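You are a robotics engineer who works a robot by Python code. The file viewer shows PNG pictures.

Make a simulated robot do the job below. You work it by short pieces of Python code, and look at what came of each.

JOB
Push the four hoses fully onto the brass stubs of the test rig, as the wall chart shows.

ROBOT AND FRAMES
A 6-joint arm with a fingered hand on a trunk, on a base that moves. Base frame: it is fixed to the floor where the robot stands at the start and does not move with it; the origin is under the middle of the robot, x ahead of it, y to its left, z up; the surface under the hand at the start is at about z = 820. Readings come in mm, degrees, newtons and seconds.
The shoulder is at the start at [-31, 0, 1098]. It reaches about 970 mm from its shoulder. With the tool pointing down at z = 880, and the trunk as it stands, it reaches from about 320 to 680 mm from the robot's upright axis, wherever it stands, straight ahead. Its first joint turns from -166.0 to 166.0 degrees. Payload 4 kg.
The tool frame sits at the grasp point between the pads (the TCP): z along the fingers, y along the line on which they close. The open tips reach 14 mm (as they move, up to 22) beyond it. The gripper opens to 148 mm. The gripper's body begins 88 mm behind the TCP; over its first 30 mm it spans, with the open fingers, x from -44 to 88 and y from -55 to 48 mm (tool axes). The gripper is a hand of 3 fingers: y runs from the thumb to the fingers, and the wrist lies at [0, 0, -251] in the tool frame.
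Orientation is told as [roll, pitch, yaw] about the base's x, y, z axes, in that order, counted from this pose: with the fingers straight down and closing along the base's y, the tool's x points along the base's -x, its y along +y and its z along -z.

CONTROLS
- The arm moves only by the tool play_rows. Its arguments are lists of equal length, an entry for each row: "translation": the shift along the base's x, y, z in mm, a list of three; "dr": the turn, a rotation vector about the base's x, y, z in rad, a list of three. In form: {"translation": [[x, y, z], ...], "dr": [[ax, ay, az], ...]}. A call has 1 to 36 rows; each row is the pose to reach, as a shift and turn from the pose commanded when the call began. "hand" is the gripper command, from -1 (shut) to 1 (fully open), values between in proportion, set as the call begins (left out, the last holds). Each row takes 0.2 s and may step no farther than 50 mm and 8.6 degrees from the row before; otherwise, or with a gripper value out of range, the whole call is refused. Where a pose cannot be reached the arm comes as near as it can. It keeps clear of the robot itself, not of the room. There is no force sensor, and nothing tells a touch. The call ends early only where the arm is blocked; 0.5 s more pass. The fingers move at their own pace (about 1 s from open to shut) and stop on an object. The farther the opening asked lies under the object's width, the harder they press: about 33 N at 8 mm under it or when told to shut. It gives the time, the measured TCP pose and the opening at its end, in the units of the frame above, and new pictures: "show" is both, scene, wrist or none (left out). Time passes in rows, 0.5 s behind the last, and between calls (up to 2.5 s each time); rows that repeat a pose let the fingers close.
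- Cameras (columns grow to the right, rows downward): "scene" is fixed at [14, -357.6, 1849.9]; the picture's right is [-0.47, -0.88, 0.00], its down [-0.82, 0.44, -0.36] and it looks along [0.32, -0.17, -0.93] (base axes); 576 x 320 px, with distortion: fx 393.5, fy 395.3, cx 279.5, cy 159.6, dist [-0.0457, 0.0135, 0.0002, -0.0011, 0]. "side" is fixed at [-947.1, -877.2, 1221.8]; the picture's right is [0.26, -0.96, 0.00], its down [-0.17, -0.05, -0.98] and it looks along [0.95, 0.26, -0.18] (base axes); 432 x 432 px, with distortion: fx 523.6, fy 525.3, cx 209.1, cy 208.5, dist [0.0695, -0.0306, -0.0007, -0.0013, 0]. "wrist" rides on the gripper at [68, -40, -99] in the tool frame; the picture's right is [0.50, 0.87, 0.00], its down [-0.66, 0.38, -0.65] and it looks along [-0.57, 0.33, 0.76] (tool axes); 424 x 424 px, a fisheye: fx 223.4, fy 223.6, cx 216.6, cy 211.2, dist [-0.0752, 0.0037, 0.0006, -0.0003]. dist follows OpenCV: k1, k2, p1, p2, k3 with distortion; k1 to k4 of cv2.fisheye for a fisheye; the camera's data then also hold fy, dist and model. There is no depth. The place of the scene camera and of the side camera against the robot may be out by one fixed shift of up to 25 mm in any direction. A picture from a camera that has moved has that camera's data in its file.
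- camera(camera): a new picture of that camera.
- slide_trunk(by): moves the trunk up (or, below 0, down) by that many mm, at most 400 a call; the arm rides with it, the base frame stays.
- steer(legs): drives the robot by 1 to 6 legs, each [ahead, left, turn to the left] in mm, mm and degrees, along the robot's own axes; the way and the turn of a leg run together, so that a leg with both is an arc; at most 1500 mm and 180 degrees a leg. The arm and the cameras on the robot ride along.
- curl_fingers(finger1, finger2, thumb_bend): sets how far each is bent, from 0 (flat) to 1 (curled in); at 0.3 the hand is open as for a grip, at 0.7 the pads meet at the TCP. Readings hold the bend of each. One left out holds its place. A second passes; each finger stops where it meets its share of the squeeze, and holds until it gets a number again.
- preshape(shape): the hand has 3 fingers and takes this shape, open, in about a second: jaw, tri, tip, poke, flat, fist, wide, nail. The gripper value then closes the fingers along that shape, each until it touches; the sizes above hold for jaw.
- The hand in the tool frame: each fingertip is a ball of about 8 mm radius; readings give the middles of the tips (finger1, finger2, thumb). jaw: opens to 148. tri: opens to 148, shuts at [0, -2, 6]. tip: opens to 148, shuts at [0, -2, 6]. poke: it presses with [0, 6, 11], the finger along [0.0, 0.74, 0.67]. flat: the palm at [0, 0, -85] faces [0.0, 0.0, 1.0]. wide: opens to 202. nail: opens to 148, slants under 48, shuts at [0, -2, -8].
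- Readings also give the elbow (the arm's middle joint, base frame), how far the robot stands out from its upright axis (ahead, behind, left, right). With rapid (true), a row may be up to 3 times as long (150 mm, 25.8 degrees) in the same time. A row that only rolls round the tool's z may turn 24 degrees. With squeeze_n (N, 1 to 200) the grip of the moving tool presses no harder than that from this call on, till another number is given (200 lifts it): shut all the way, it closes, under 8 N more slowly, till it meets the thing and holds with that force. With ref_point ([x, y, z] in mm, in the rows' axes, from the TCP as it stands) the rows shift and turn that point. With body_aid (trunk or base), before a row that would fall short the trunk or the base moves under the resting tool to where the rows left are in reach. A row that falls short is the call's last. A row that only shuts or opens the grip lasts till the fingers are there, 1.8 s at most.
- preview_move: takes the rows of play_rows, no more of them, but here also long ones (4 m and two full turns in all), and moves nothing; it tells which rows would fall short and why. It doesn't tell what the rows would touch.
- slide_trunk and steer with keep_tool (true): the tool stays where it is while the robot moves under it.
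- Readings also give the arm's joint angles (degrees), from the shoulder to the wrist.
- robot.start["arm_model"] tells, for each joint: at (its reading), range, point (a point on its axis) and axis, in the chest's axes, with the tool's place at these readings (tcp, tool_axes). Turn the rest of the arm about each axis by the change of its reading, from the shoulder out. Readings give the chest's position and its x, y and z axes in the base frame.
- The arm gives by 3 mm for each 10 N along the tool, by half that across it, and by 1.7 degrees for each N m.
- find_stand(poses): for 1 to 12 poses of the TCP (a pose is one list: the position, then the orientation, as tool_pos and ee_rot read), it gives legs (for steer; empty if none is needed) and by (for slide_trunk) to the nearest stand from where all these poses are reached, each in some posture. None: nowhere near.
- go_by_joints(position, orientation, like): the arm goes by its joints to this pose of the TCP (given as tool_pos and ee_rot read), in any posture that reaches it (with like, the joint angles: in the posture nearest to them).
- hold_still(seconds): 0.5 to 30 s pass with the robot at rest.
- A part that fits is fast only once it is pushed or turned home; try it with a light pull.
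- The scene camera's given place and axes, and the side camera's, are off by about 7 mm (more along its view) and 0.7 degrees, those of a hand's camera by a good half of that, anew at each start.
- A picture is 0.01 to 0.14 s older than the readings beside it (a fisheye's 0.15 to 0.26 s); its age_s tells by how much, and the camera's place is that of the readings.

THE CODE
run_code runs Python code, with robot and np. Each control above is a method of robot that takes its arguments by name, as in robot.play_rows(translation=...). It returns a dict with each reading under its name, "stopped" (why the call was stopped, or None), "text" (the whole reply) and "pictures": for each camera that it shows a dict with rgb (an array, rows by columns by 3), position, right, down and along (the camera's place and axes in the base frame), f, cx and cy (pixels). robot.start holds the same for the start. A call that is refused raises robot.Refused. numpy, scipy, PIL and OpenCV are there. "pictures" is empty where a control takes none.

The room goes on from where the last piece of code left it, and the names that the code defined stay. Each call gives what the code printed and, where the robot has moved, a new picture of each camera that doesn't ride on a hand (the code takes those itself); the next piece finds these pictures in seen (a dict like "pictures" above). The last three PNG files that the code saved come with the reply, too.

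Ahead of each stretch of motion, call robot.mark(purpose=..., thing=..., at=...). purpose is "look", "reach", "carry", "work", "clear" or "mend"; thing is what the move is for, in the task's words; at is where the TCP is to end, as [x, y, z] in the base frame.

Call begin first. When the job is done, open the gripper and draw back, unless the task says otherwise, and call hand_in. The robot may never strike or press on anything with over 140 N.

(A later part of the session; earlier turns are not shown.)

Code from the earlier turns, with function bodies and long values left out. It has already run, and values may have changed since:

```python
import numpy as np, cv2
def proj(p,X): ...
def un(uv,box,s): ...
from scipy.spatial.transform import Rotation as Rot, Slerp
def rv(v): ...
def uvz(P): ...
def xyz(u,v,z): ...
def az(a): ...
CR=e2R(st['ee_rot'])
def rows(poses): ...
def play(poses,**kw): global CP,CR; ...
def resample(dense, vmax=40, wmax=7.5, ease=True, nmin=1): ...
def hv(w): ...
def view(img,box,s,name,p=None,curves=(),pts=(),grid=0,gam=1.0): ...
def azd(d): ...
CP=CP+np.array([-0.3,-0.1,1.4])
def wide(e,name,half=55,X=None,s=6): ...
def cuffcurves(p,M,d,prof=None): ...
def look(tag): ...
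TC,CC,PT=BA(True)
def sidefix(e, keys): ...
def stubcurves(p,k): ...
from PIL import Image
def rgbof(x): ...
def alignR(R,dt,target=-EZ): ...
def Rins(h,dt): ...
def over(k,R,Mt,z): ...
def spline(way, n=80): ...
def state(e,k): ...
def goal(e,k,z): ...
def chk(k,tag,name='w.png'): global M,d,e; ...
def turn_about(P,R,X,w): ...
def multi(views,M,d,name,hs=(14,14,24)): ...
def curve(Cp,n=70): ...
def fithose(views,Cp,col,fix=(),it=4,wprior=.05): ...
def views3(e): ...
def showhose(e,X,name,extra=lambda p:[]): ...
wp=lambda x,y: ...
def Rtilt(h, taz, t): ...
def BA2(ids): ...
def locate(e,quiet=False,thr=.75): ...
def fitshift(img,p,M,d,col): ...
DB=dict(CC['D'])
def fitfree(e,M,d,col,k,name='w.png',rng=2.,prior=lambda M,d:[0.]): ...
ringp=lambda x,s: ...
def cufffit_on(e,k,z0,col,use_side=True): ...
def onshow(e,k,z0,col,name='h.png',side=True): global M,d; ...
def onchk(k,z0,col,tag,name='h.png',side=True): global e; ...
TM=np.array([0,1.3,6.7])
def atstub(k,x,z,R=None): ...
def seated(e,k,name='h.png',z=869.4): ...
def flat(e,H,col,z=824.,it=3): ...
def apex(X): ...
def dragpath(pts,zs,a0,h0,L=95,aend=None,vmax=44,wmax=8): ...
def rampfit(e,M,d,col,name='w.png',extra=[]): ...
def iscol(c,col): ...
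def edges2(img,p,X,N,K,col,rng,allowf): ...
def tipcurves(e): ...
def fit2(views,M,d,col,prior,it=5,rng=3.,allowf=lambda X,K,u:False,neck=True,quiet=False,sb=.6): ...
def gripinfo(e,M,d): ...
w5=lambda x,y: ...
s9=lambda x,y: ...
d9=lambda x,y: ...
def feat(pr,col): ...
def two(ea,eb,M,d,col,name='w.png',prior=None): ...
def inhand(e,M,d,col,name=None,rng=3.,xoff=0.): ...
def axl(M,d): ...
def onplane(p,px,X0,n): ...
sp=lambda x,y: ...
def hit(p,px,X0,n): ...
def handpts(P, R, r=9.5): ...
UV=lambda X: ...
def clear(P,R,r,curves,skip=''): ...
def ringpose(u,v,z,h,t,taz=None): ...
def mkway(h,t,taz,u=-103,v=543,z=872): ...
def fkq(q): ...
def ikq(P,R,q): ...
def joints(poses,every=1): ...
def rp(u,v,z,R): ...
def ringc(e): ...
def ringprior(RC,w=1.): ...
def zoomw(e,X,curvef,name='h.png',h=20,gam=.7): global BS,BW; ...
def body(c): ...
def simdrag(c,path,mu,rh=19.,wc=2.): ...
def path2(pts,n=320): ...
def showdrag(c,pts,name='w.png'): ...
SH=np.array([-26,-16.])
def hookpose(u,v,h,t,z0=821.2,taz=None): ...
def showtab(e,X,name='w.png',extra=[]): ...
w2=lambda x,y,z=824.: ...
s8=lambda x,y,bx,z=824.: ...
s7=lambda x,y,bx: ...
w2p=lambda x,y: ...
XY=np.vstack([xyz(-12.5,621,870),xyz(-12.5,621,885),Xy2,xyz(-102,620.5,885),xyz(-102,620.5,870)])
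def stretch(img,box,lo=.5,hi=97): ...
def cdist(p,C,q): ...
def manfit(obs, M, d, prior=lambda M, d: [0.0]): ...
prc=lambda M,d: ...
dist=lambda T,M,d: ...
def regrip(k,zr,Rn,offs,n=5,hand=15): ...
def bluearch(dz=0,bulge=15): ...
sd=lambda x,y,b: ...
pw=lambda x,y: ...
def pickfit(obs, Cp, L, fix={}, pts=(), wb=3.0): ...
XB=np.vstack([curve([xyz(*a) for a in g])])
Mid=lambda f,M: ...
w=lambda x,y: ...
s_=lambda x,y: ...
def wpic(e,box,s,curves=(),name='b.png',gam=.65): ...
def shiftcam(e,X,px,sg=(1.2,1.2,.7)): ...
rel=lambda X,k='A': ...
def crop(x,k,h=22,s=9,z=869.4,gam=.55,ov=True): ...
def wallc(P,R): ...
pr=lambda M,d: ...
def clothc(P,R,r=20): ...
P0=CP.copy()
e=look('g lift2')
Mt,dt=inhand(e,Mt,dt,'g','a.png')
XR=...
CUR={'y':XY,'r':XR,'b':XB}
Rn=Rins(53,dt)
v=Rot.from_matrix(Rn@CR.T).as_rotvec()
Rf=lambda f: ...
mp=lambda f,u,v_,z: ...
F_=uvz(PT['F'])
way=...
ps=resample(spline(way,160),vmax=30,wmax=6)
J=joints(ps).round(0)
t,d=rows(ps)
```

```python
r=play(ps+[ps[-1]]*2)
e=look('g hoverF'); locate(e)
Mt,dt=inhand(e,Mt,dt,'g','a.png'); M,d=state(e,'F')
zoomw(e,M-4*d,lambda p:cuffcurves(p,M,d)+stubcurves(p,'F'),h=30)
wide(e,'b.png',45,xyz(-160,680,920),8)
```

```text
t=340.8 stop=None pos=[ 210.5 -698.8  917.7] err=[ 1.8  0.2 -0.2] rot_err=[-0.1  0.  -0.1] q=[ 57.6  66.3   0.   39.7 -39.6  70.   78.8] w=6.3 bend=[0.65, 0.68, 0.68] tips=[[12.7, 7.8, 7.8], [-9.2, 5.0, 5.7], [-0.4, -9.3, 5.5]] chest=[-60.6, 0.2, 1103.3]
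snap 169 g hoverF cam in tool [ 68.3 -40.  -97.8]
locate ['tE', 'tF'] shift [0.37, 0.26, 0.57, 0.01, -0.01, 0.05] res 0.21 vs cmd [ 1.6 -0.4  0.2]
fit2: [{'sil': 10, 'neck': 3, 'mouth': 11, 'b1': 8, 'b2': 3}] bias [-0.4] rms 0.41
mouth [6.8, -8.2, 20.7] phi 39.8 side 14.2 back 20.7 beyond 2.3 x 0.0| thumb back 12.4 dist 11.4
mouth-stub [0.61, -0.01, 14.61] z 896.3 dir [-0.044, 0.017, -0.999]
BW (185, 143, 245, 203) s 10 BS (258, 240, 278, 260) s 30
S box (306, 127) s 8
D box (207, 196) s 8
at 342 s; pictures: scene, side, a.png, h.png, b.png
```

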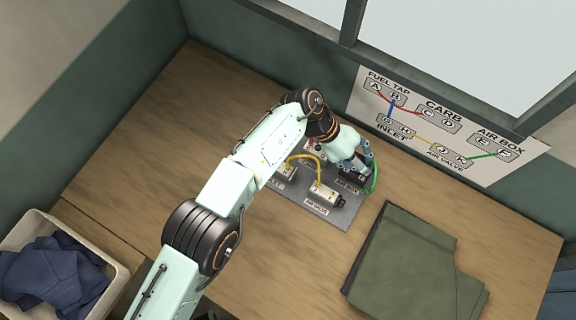

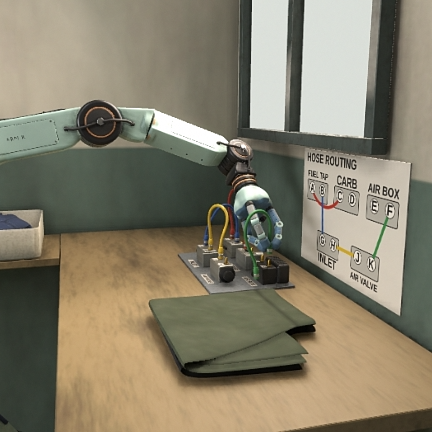

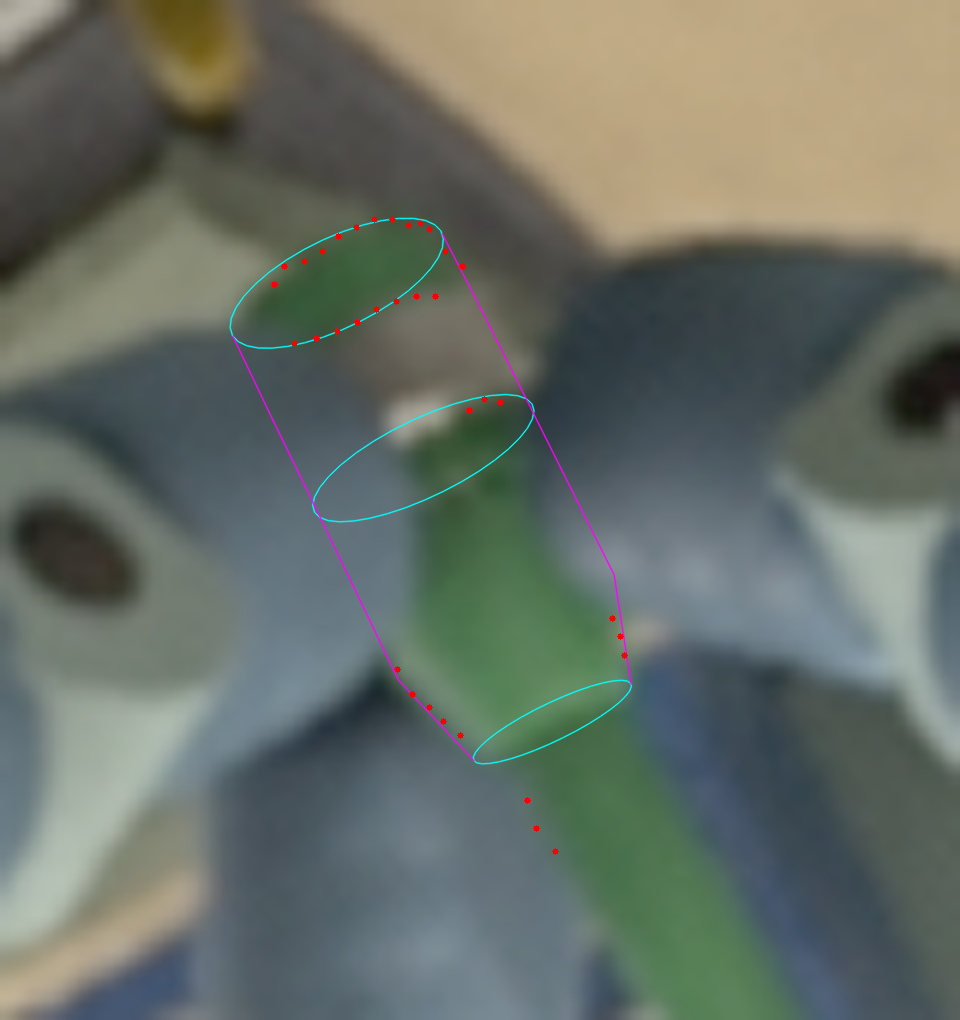

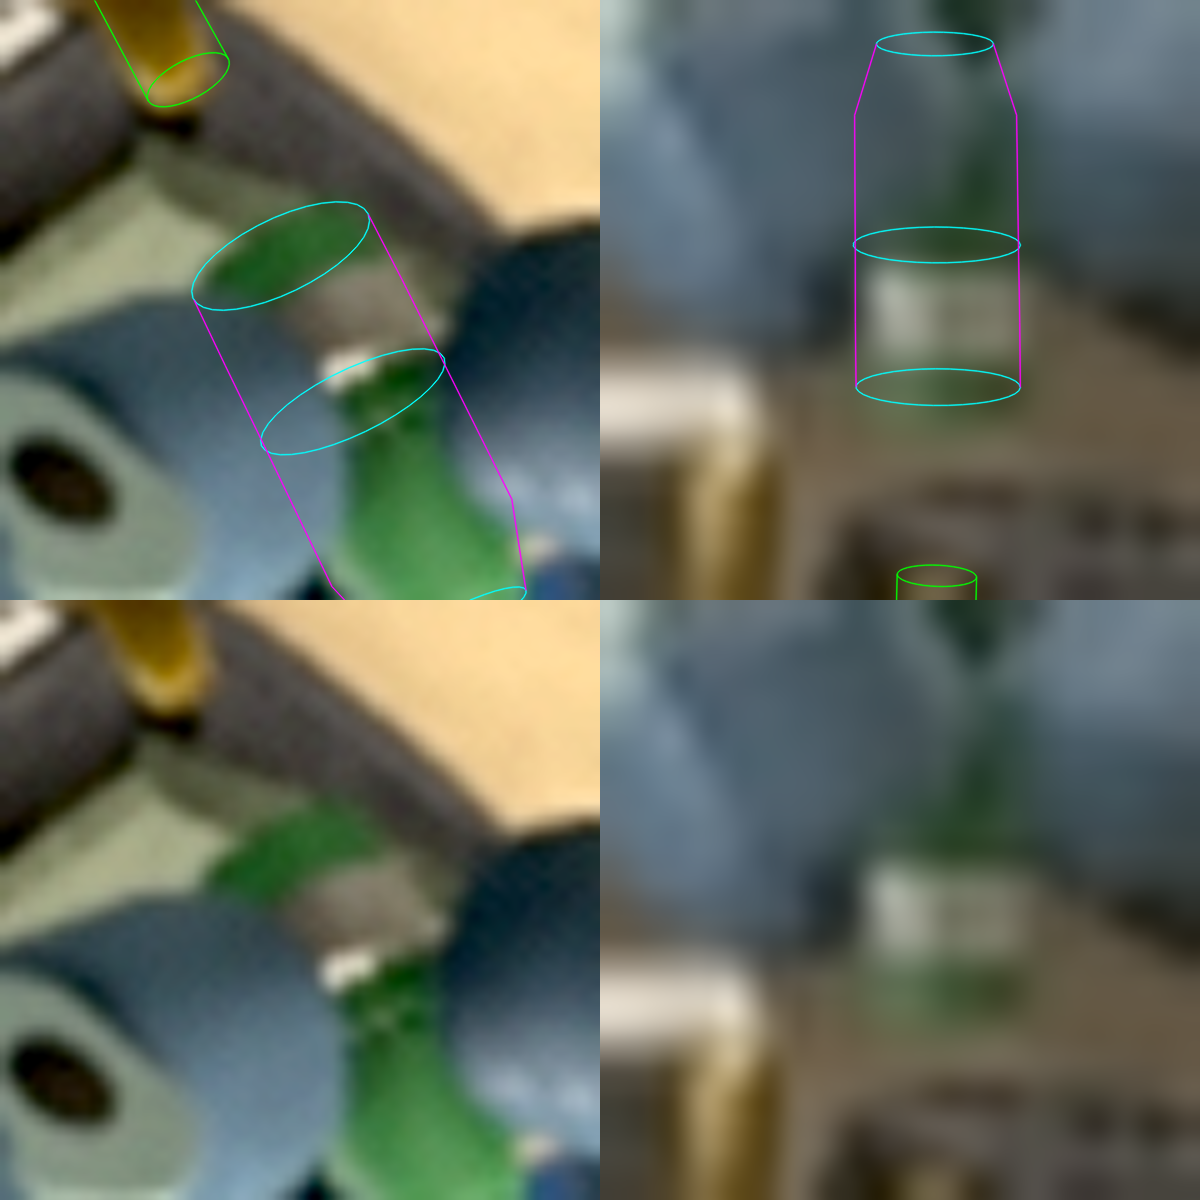

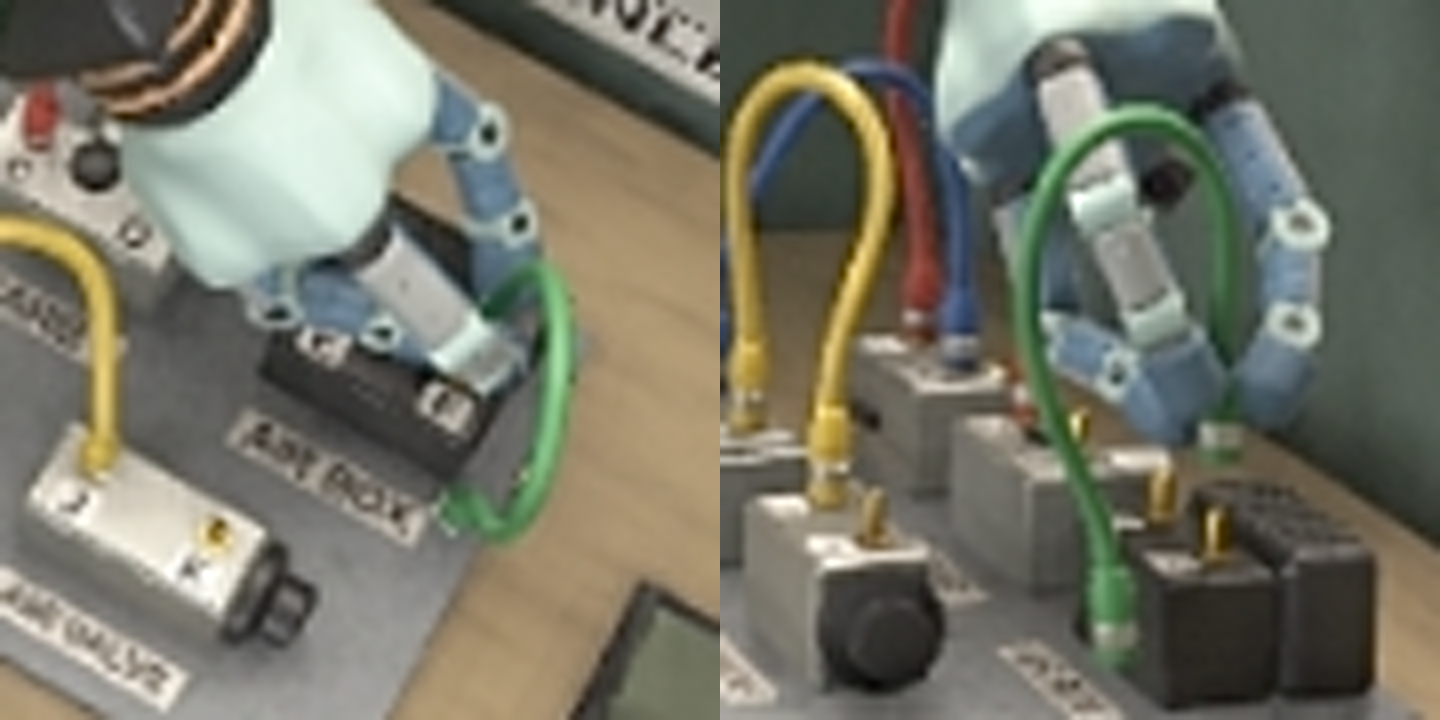

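```python
u=proj(DB,PT['F']); bx=(int(u[0])-10,int(u[1])-15,int(u[0])+10,int(u[1])+9)
uw=proj(e['cam'],PT['F']+[0,0,4]); bw2=(int(uw[0])-30,int(uw[1])-30,int(uw[0])+30,int(uw[1])+30)
Image.fromarray(np.hstack([view(e['p']['rgb'],bw2,12,None,e['cam'],stubcurves(e['cam'],'F'),gam=.6),view(e['D']['rgb'],bx,30,None,DB,stubcurves(DB,'F')+cuffcurves(DB,M,d),gam=.7)])).save('a.png'); print(bw2,bx)
```

```text
(175, 125, 235, 185) (258, 243, 278, 267)
at 342 s; pictures: a.png
```

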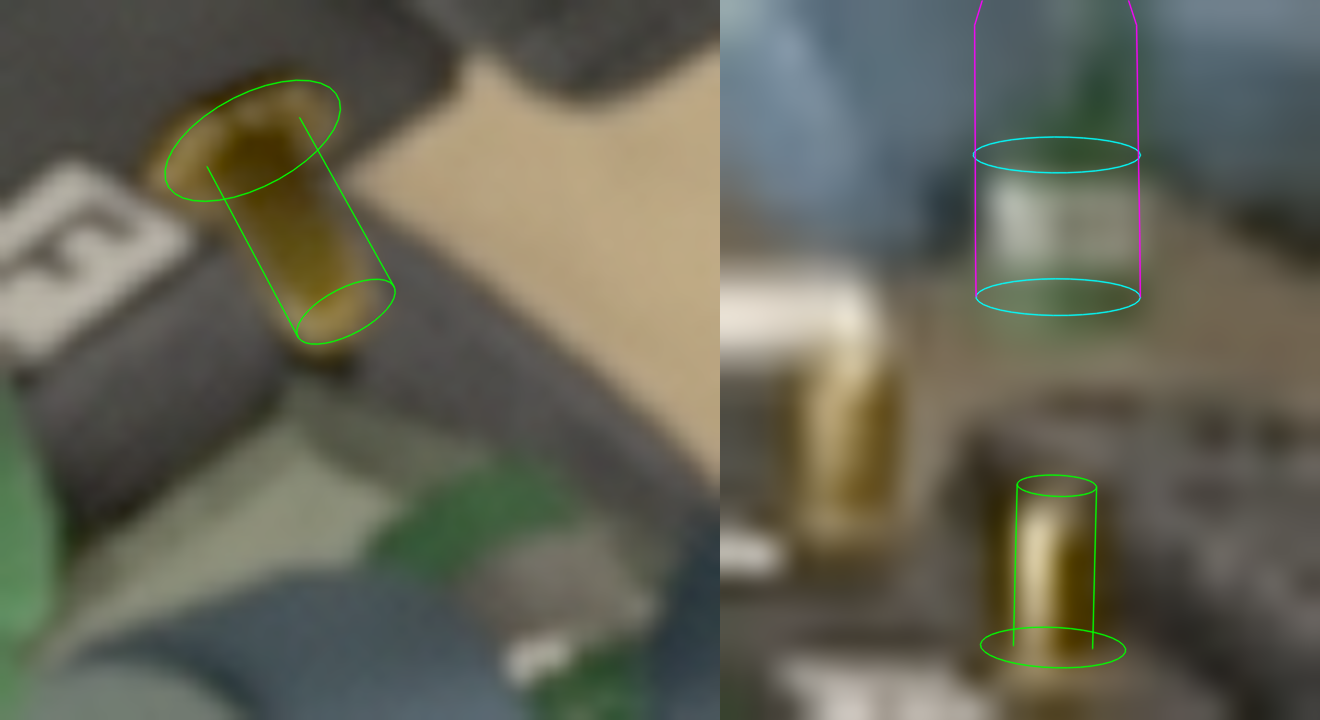

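```python
tipF=PT['F']+[0,0,1.0]
print(proj(e['cam'],tipF),un((346,312),bw2,12))
dpx=(np.array([324,319])-[346,312])/12
shiftcam(e,tipF,proj(e['cam'],tipF)+dpx,sg=(3,3,1))
w=lambda x,y:un((x,y),BW,10); s_=lambda x,y:un((x-600+4,y-5),BS,30)
obs=[(e['cam'],w(*q),('ring',0,6.2),.4) for q in [(205,272),(260,228),(322,201),(360,212)]]+[(e['cam'],w(*q),'sil',.4) for q in [(388,250),(435,335)]]+[(e['cam'],un((552,722),(185,145),12),('ax',26.5),.6)]+[(DB,s_(*q),'sil',.25) for q in [(862,300),(864,390),(1030,300),(1026,390)]]+[(DB,s_(945,408),('ax',0),.3)]
Mp,dp=state(e,'F')
M,d=manfit(obs,Mp,dp,prior=lambda M,d:list((M-Mp)/2.)+list((d-dp)/.08))
Mt=e['R'].T@(M-e['P']); dt=e['R'].T@d; state(e,'F'); gripinfo(e,Mt,dt)
zoomw(e,M-4*d,lambda p:cuffcurves(p,M,d)+stubcurves(p,'F'),h=30)
```

```text
[204.  151.7] [203.4 150.5]
shift [-0.6  1.1  0.1]
mouth-stub [-0.02, 1.11, 14.69] z 896.4 dir [-0.044, 0.017, -0.999]
res [0.8, 0.4, -0.8, 0.7, -0.8, -1.3, 0.7, -0.3, -0.9, -0.5, -0.4, -0.9, 0.6, -1.3, -0.3, -0.0, -0.1, 0.1, 0.2, -0.0] sd uvz [0.8 0.2 0.4]
mouth-stub [-0.61, 0.84, 14.5] z 896.2 dir [-0.028, 0.005, -1.0]
mouth [6.4, -8.1, 21.2] phi 40.9 side 13.9 back 20.9 beyond 1.5 x -0.4| thumb back 12.4 dist 11.9
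BW (185, 143, 245, 203) s 10 BS (259, 240, 279, 260) s 30
at 342 s; pictures: h.png
```

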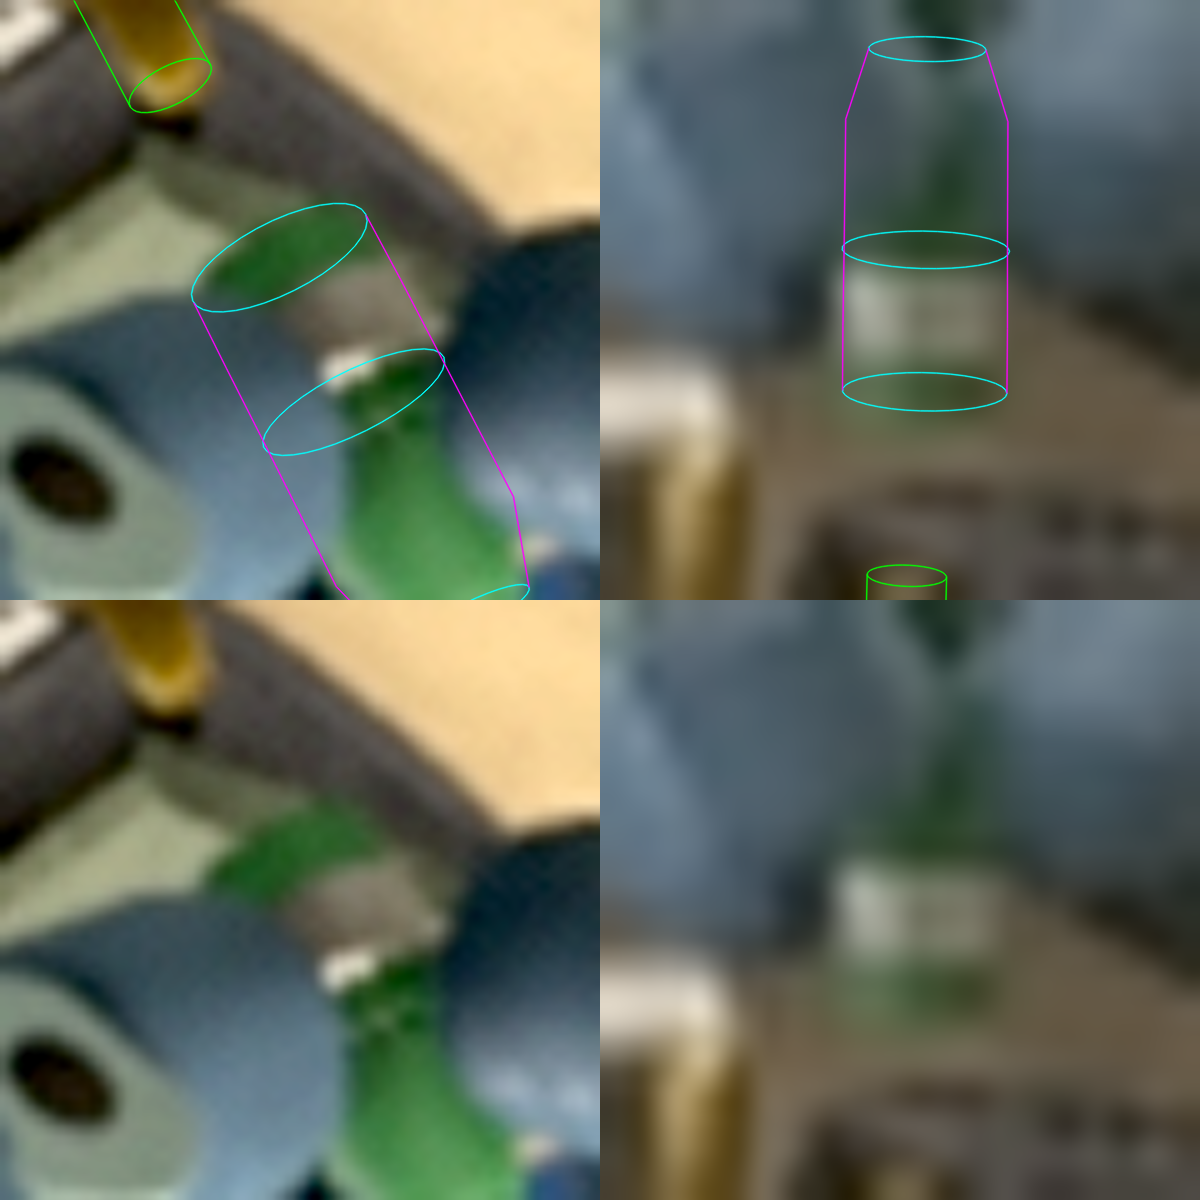

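```python
P0=CP.copy()
seq=[(.2,-.4,-2.5),(.4,-.9,-7),(.4,-.9,-10.5)]
r=play([(P0+xyz(*a),CR) for a in seq]+[(P0+xyz(*seq[-1]),CR)]*2)
e=look('g F1'); locate(e); M,d=state(e,'F')
zoomw(e,M+2*d,lambda p:cuffcurves(p,M,d)+stubcurves(p,'F'),h=30)
```

```text
t=342.7 stop=None pos=[ 208.8 -698.   907.3] err=[ 0.2  0.1 -0.1] rot_err=[-0.1  0.  -0.1] q=[ 57.5  66.6   0.   40.8 -39.8  69.   79.8] w=6.3 bend=[0.65, 0.68, 0.68] tips=[[12.7, 7.8, 7.8], [-9.2, 5.0, 5.7], [-0.4, -9.3, 5.5]] chest=[-60.7, 0.2, 1103.3]
snap 170 g F1 cam in tool [ 69.  -39.4 -99. ]
locate ['tE', 'tF'] shift [0.45, 0.74, 0.36, 0.01, -0.01, 0.04] res 0.17 vs cmd [ 1.1 -1.3  0.4]
mouth-stub [-0.1, -2.09, 4.11] z 885.8 dir [-0.028, 0.005, -1.0]
BW (181, 135, 241, 195) s 10 BS (257, 247, 277, 267) s 30
at 343 s; pictures: scene, side, h.png
```

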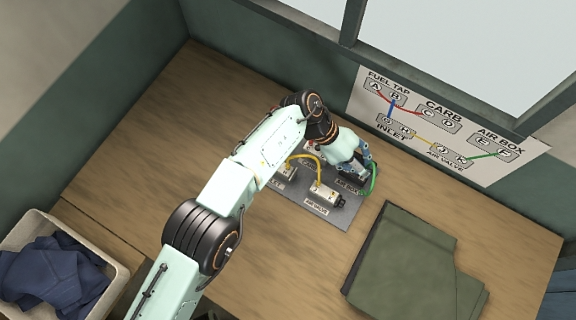

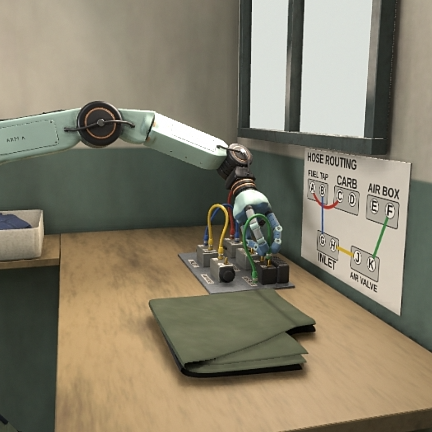

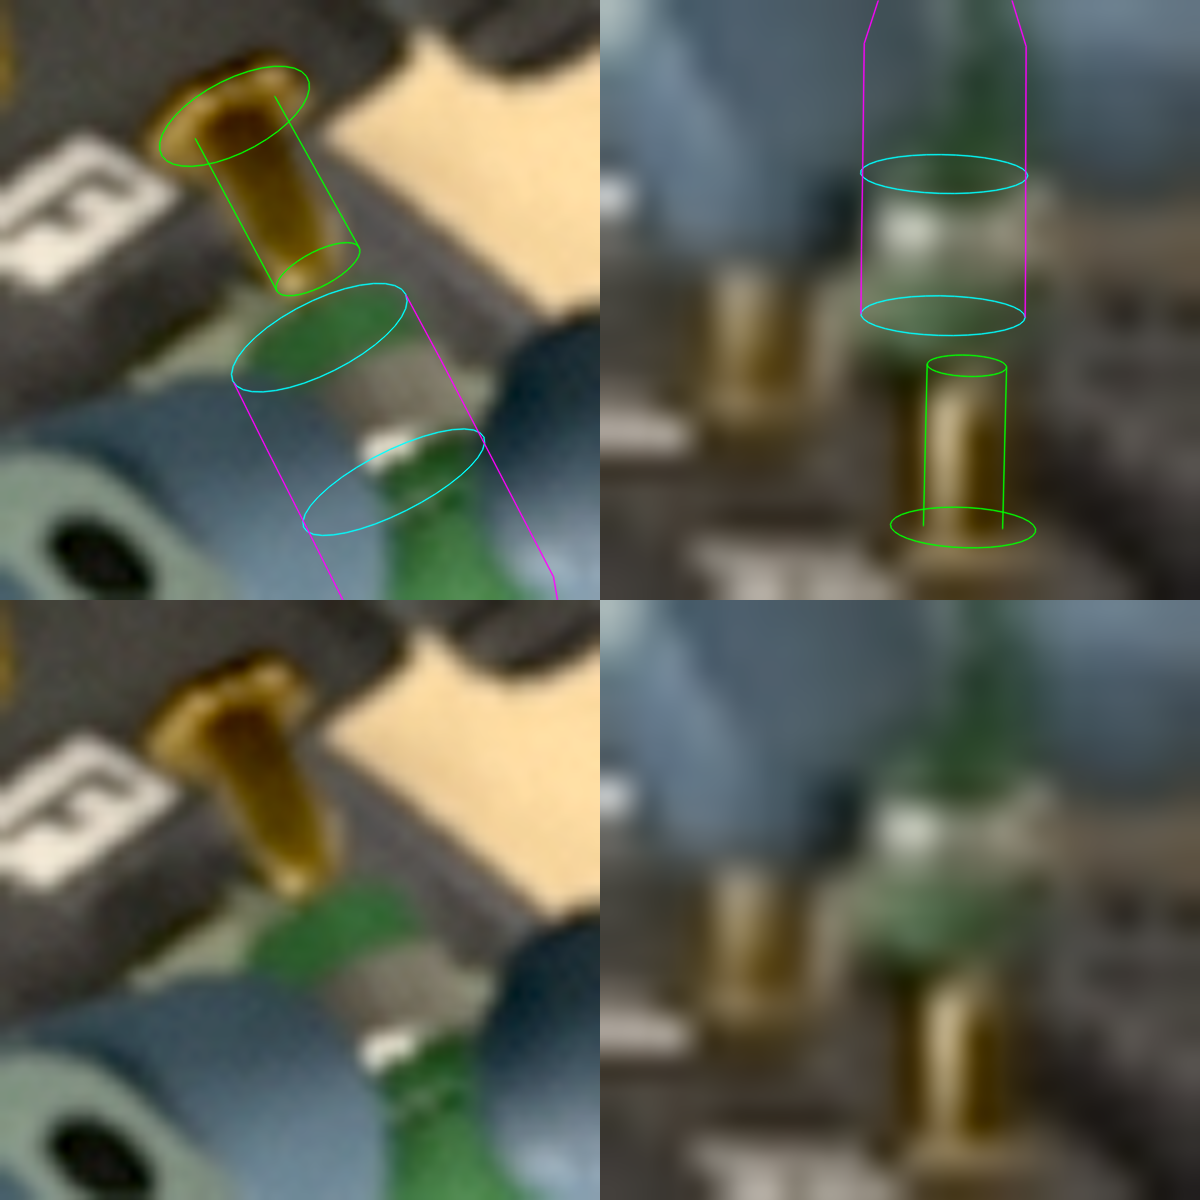

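```python
P0=CP.copy()
seq=[(.4,.8,-.3),(.4,.8,-3),(.4,.8,-6.5),(.4,.8,-9.5)]
robot.mark(purpose='work',thing='push green hose onto stub F',at=(P0-[0,0,9.5]).round(0).tolist())
r=play([(P0+xyz(*a),CR) for a in seq]+[(P0+xyz(*seq[-1]),CR)]*2)
e=look('g F2'); locate(e); M,d=state(e,'F')
zoomw(e,M-6*d,lambda p:cuffcurves(p,M,d)+stubcurves(p,'F'),h=30)
```

```text
t=344.0 stop=None pos=[ 209.7 -698.   899.8] err=[0.4 0.5 1.9] rot_err=[-0.1  0.2 -0.1] q=[ 57.3  67.5   0.   40.4 -40.1  68.7  80.4] w=6.0 bend=[0.65, 0.68, 0.68] tips=[[12.7, 7.8, 7.8], [-9.2, 5.0, 5.7], [0.0, -8.1, 3.9]] chest=[-60.9, 0.4, 1103.3]
snap 171 g F2 cam in tool [ 69.  -40.6 -98.1]
locate ['tE', 'tF'] shift [0.35, 0.69, -0.1, -0.0, 0.01, 0.0] res 0.04 vs cmd [ 1.4 -1.7  1.1]
mouth-stub [0.59, -1.72, -4.71] z 877.0 dir [-0.029, 0.006, -1.0]
BW (186, 146, 246, 206) s 10 BS (257, 248, 277, 268) s 30
at 345 s; pictures: scene, side, h.png
```

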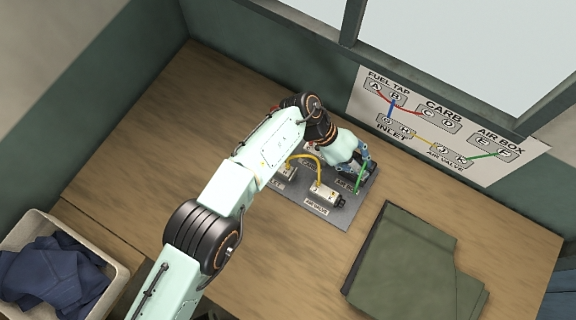

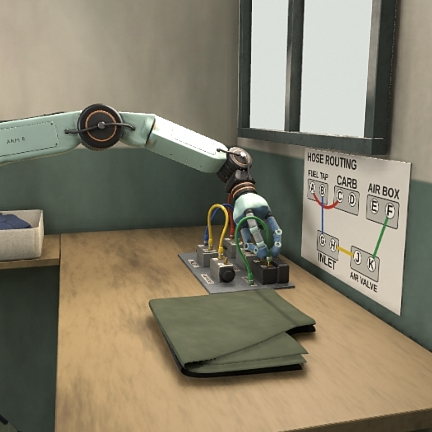

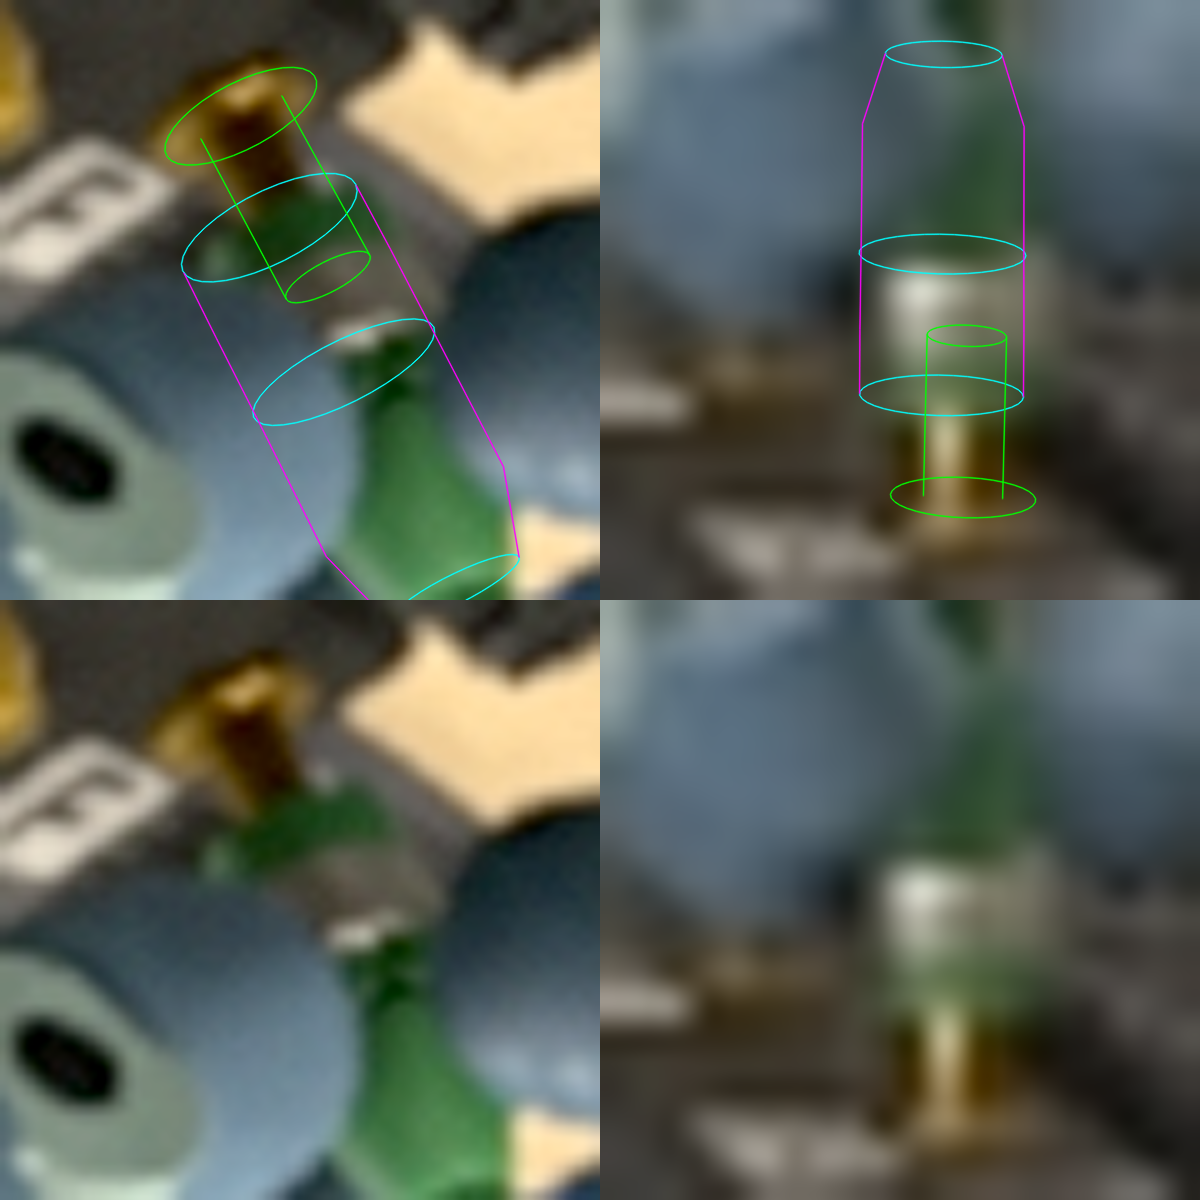

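```python
P0=CP.copy()
r=play([(P0+xyz(0,.3,a),CR) for a in (-2,-4.5,-4.5,-4.5)])
e=look('g F3'); locate(e); M,d=state(e,'F')
zoomw(e,M-6*d,lambda p:cuffcurves(p,M,d)+stubcurves(p,'F'),h=30)
wide(e,'b.png',36,xyz(-190,680,905),10)
```

```text
t=345.9 stop=None pos=[ 209.  -697.8  895.8] err=[-0.5  1.   2.4] rot_err=[-0.2  0.  -0.2] q=[ 57.3  68.    0.   39.9 -40.2  68.7  80.6] w=11.4 bend=[0.65, 0.68, 0.68] tips=[[12.7, 7.8, 7.8], [-9.9, 4.4, 5.7], [-0.1, -14.9, 7.3]] chest=[-61.0, 0.7, 1103.3]
snap 172 g F3 cam in tool [ 69.7 -39.2 -99.2]
locate [] shift [0.0, 0.0, 0.0, 0.0, 0.0, 0.0] res None vs cmd [ 0.3 -1.4  2.8]
mouth-stub [-0.58, -1.05, -7.52] z 874.2 dir [-0.029, 0.009, -1.0]
BW (186, 146, 246, 206) s 10 BS (258, 249, 278, 269) s 30
S box (325, 143) s 10
D box (221, 214) s 10
at 346 s; pictures: scene, side, h.png, b.png
```

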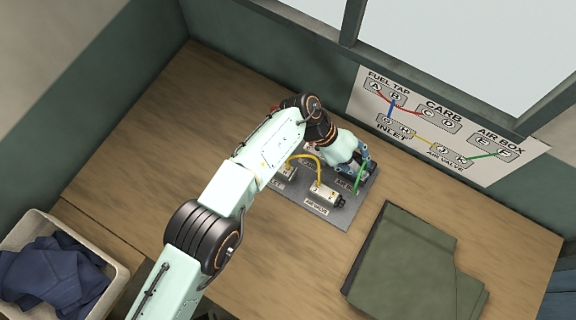

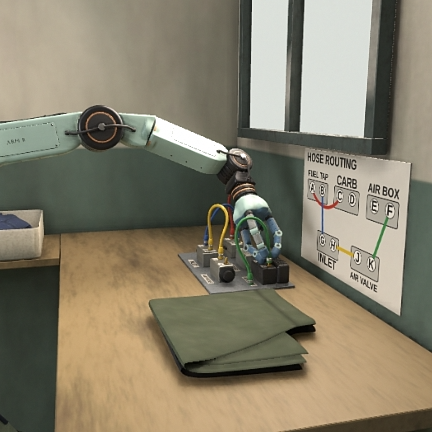

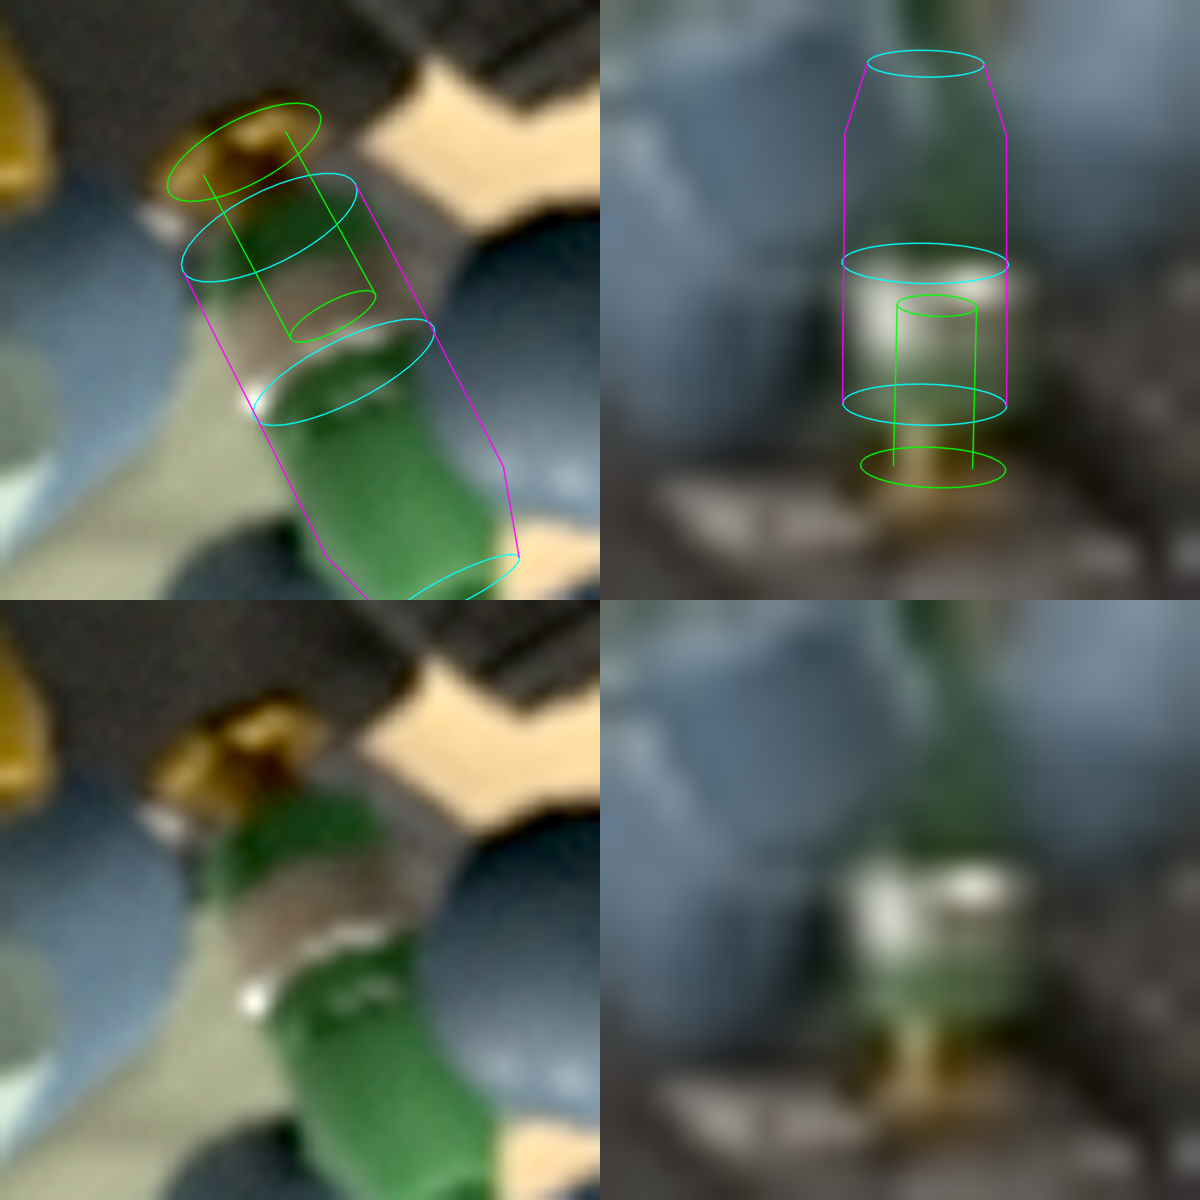

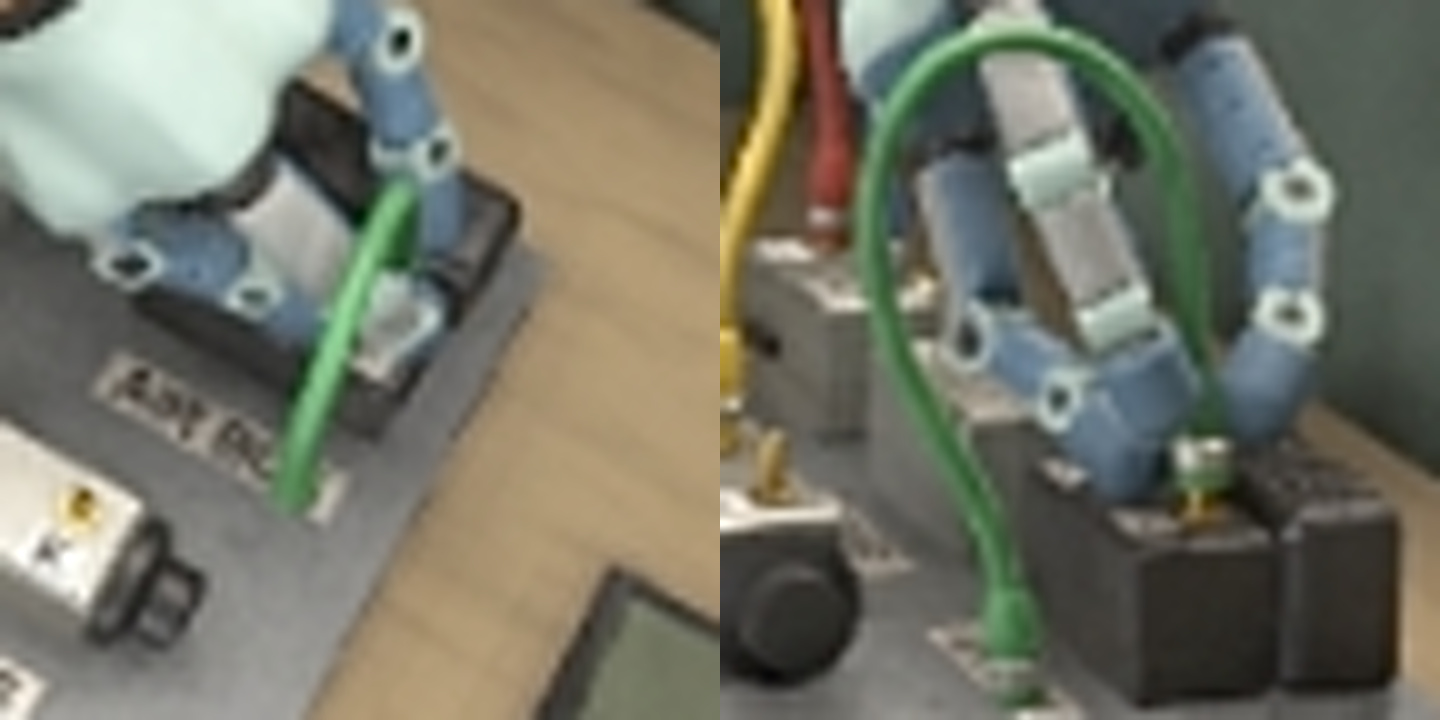

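```python
Rn=Rtilt(50,68,21)
ps=regrip('F',902.5,Rn,(0.3,-0.6,0.5),n=5)
print(joints(ps).round(0))
for P,R in ps: print(rel(P+R@TM,'F'),clear(P,R,14,CUR,'F'))
P,R=ps[-1]; print(joints([(P-[0,0,20],R)]),clear(P-[0,0,10],R,10,CUR,'F'))
t,d=rows(ps); print(robot.preview_move(translation=t,dr=d)['text'])
```

```text
[[ 57.  68.  40. -40.  69.  80.]
 [ 59.  66.  42. -36.  66.  80.]
 [ 61.  63.  46. -30.  61.  78.]
 [ 63.  61.  49. -22.  57.  75.]
 [ 65.  59.  51. -14.  54.  72.]
 [ 67.  58.  53.  -9.  52.  69.]]
[1.1, -2.7, 890.4] {'y': (8, 'palm'), 'r': (16, 'wrist'), 'b': (59, 'wrist'), 'rig': (6, 'th0', 'air')}
[0.9, -2.2, 892.2] {'y': (12, 'palm'), 'r': (23, 'cam'), 'b': (74, 'wrist'), 'rig': (7, 'th1', 'E')}
[0.6, -1.4, 894.8] {'y': (22, 'palm'), 'r': (29, 'cam'), 'b': (93, 'cam'), 'rig': (9, 'th1', 'E')}
[0.2, -0.6, 897.7] {'y': (31, 'palm'), 'r': (40, 'cam'), 'b': (103, 'cam'), 'rig': (12, 'th1', 'E')}
[-0.1, 0.1, 900.2] {'y': (41, 'palm'), 'r': (52, 'cam'), 'b': (114, 'cam'), 'rig': (16, 'th1', 'E')}
[-0.3, 0.6, 902.0] {'y': (46, 'palm'), 'r': (61, 'cam'), 'b': (123, 'cam'), 'rig': (19, 'th1', 'E')}
[[66.8 59.  53.2 -9.1 50.  69.5]] {'y': (43, 'palm'), 'r': (57, 'cam'), 'b': (120, 'cam'), 'rig': (13, 'th0', 'air')}
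every row is in reach
fingertips at the last pose, as now bent (base frame): [[212.0, -719.0, 904.0], [197.0, -701.0, 902.0], [217.0, -695.0, 895.0]]
at 346 s; pictures: scene, side
```

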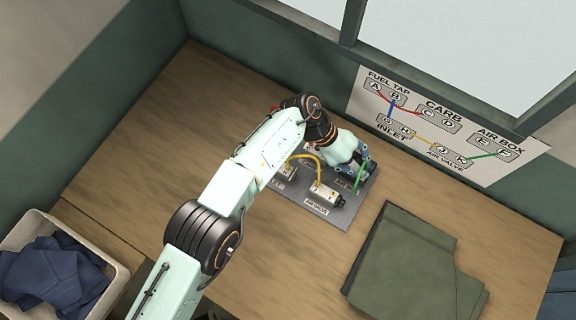

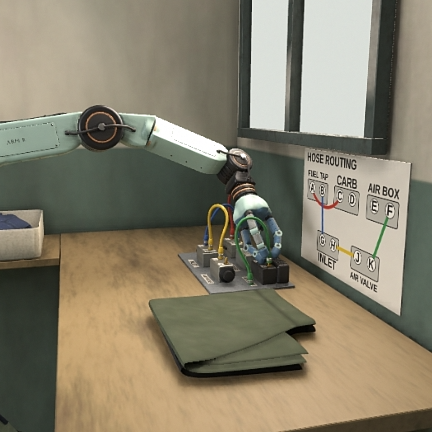

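```python
r=play([(CP+[0,0,1.],CR)]+ps+[ps[-1]]*2,hand=hv(17),squeeze_n=200)
e=look('g Fring'); locate(e); print(rel(ringc(e),'F'))
seated(e,'F',z=875)
wide(e,'b.png',36,xyz(-190,680,905),10)
```

```text
t=347.8 stop=None pos=[ 208.  -702.4  907.6] err=[ 0.4  0.5 -0.2] rot_err=[ 0.1  0.1 -0.1] q=[67.1 57.4  0.  52.9 -8.7 51.9 68.8] w=18.0 bend=[0.65, 0.66, 0.65] tips=[[15.3, 8.0, 5.4], [-14.5, 7.3, 5.0], [0.2, -17.1, 5.8]] chest=[-60.6, 0.1, 1103.3]
snap 173 g Fring cam in tool [ 67.5 -39.3 -97.4]
locate ['tD', 'tE'] shift [0.49, 0.59, 0.63, 0.01, -0.02, 0.03] res 0.07 vs cmd [ 0.7 -1.7  0.1]
[2.6, -1.6, 902.7]
toolpose vs cmd [-0.  -0.3 -0.5] tips-stub [[-0.1, 14.8, 907.2], [-9.4, -13.3, 904.1], [17.2, -6.4, 896.7]]
S box (325, 143) s 10
D box (221, 214) s 10
at 348 s; pictures: scene, side, h.png, b.png
```

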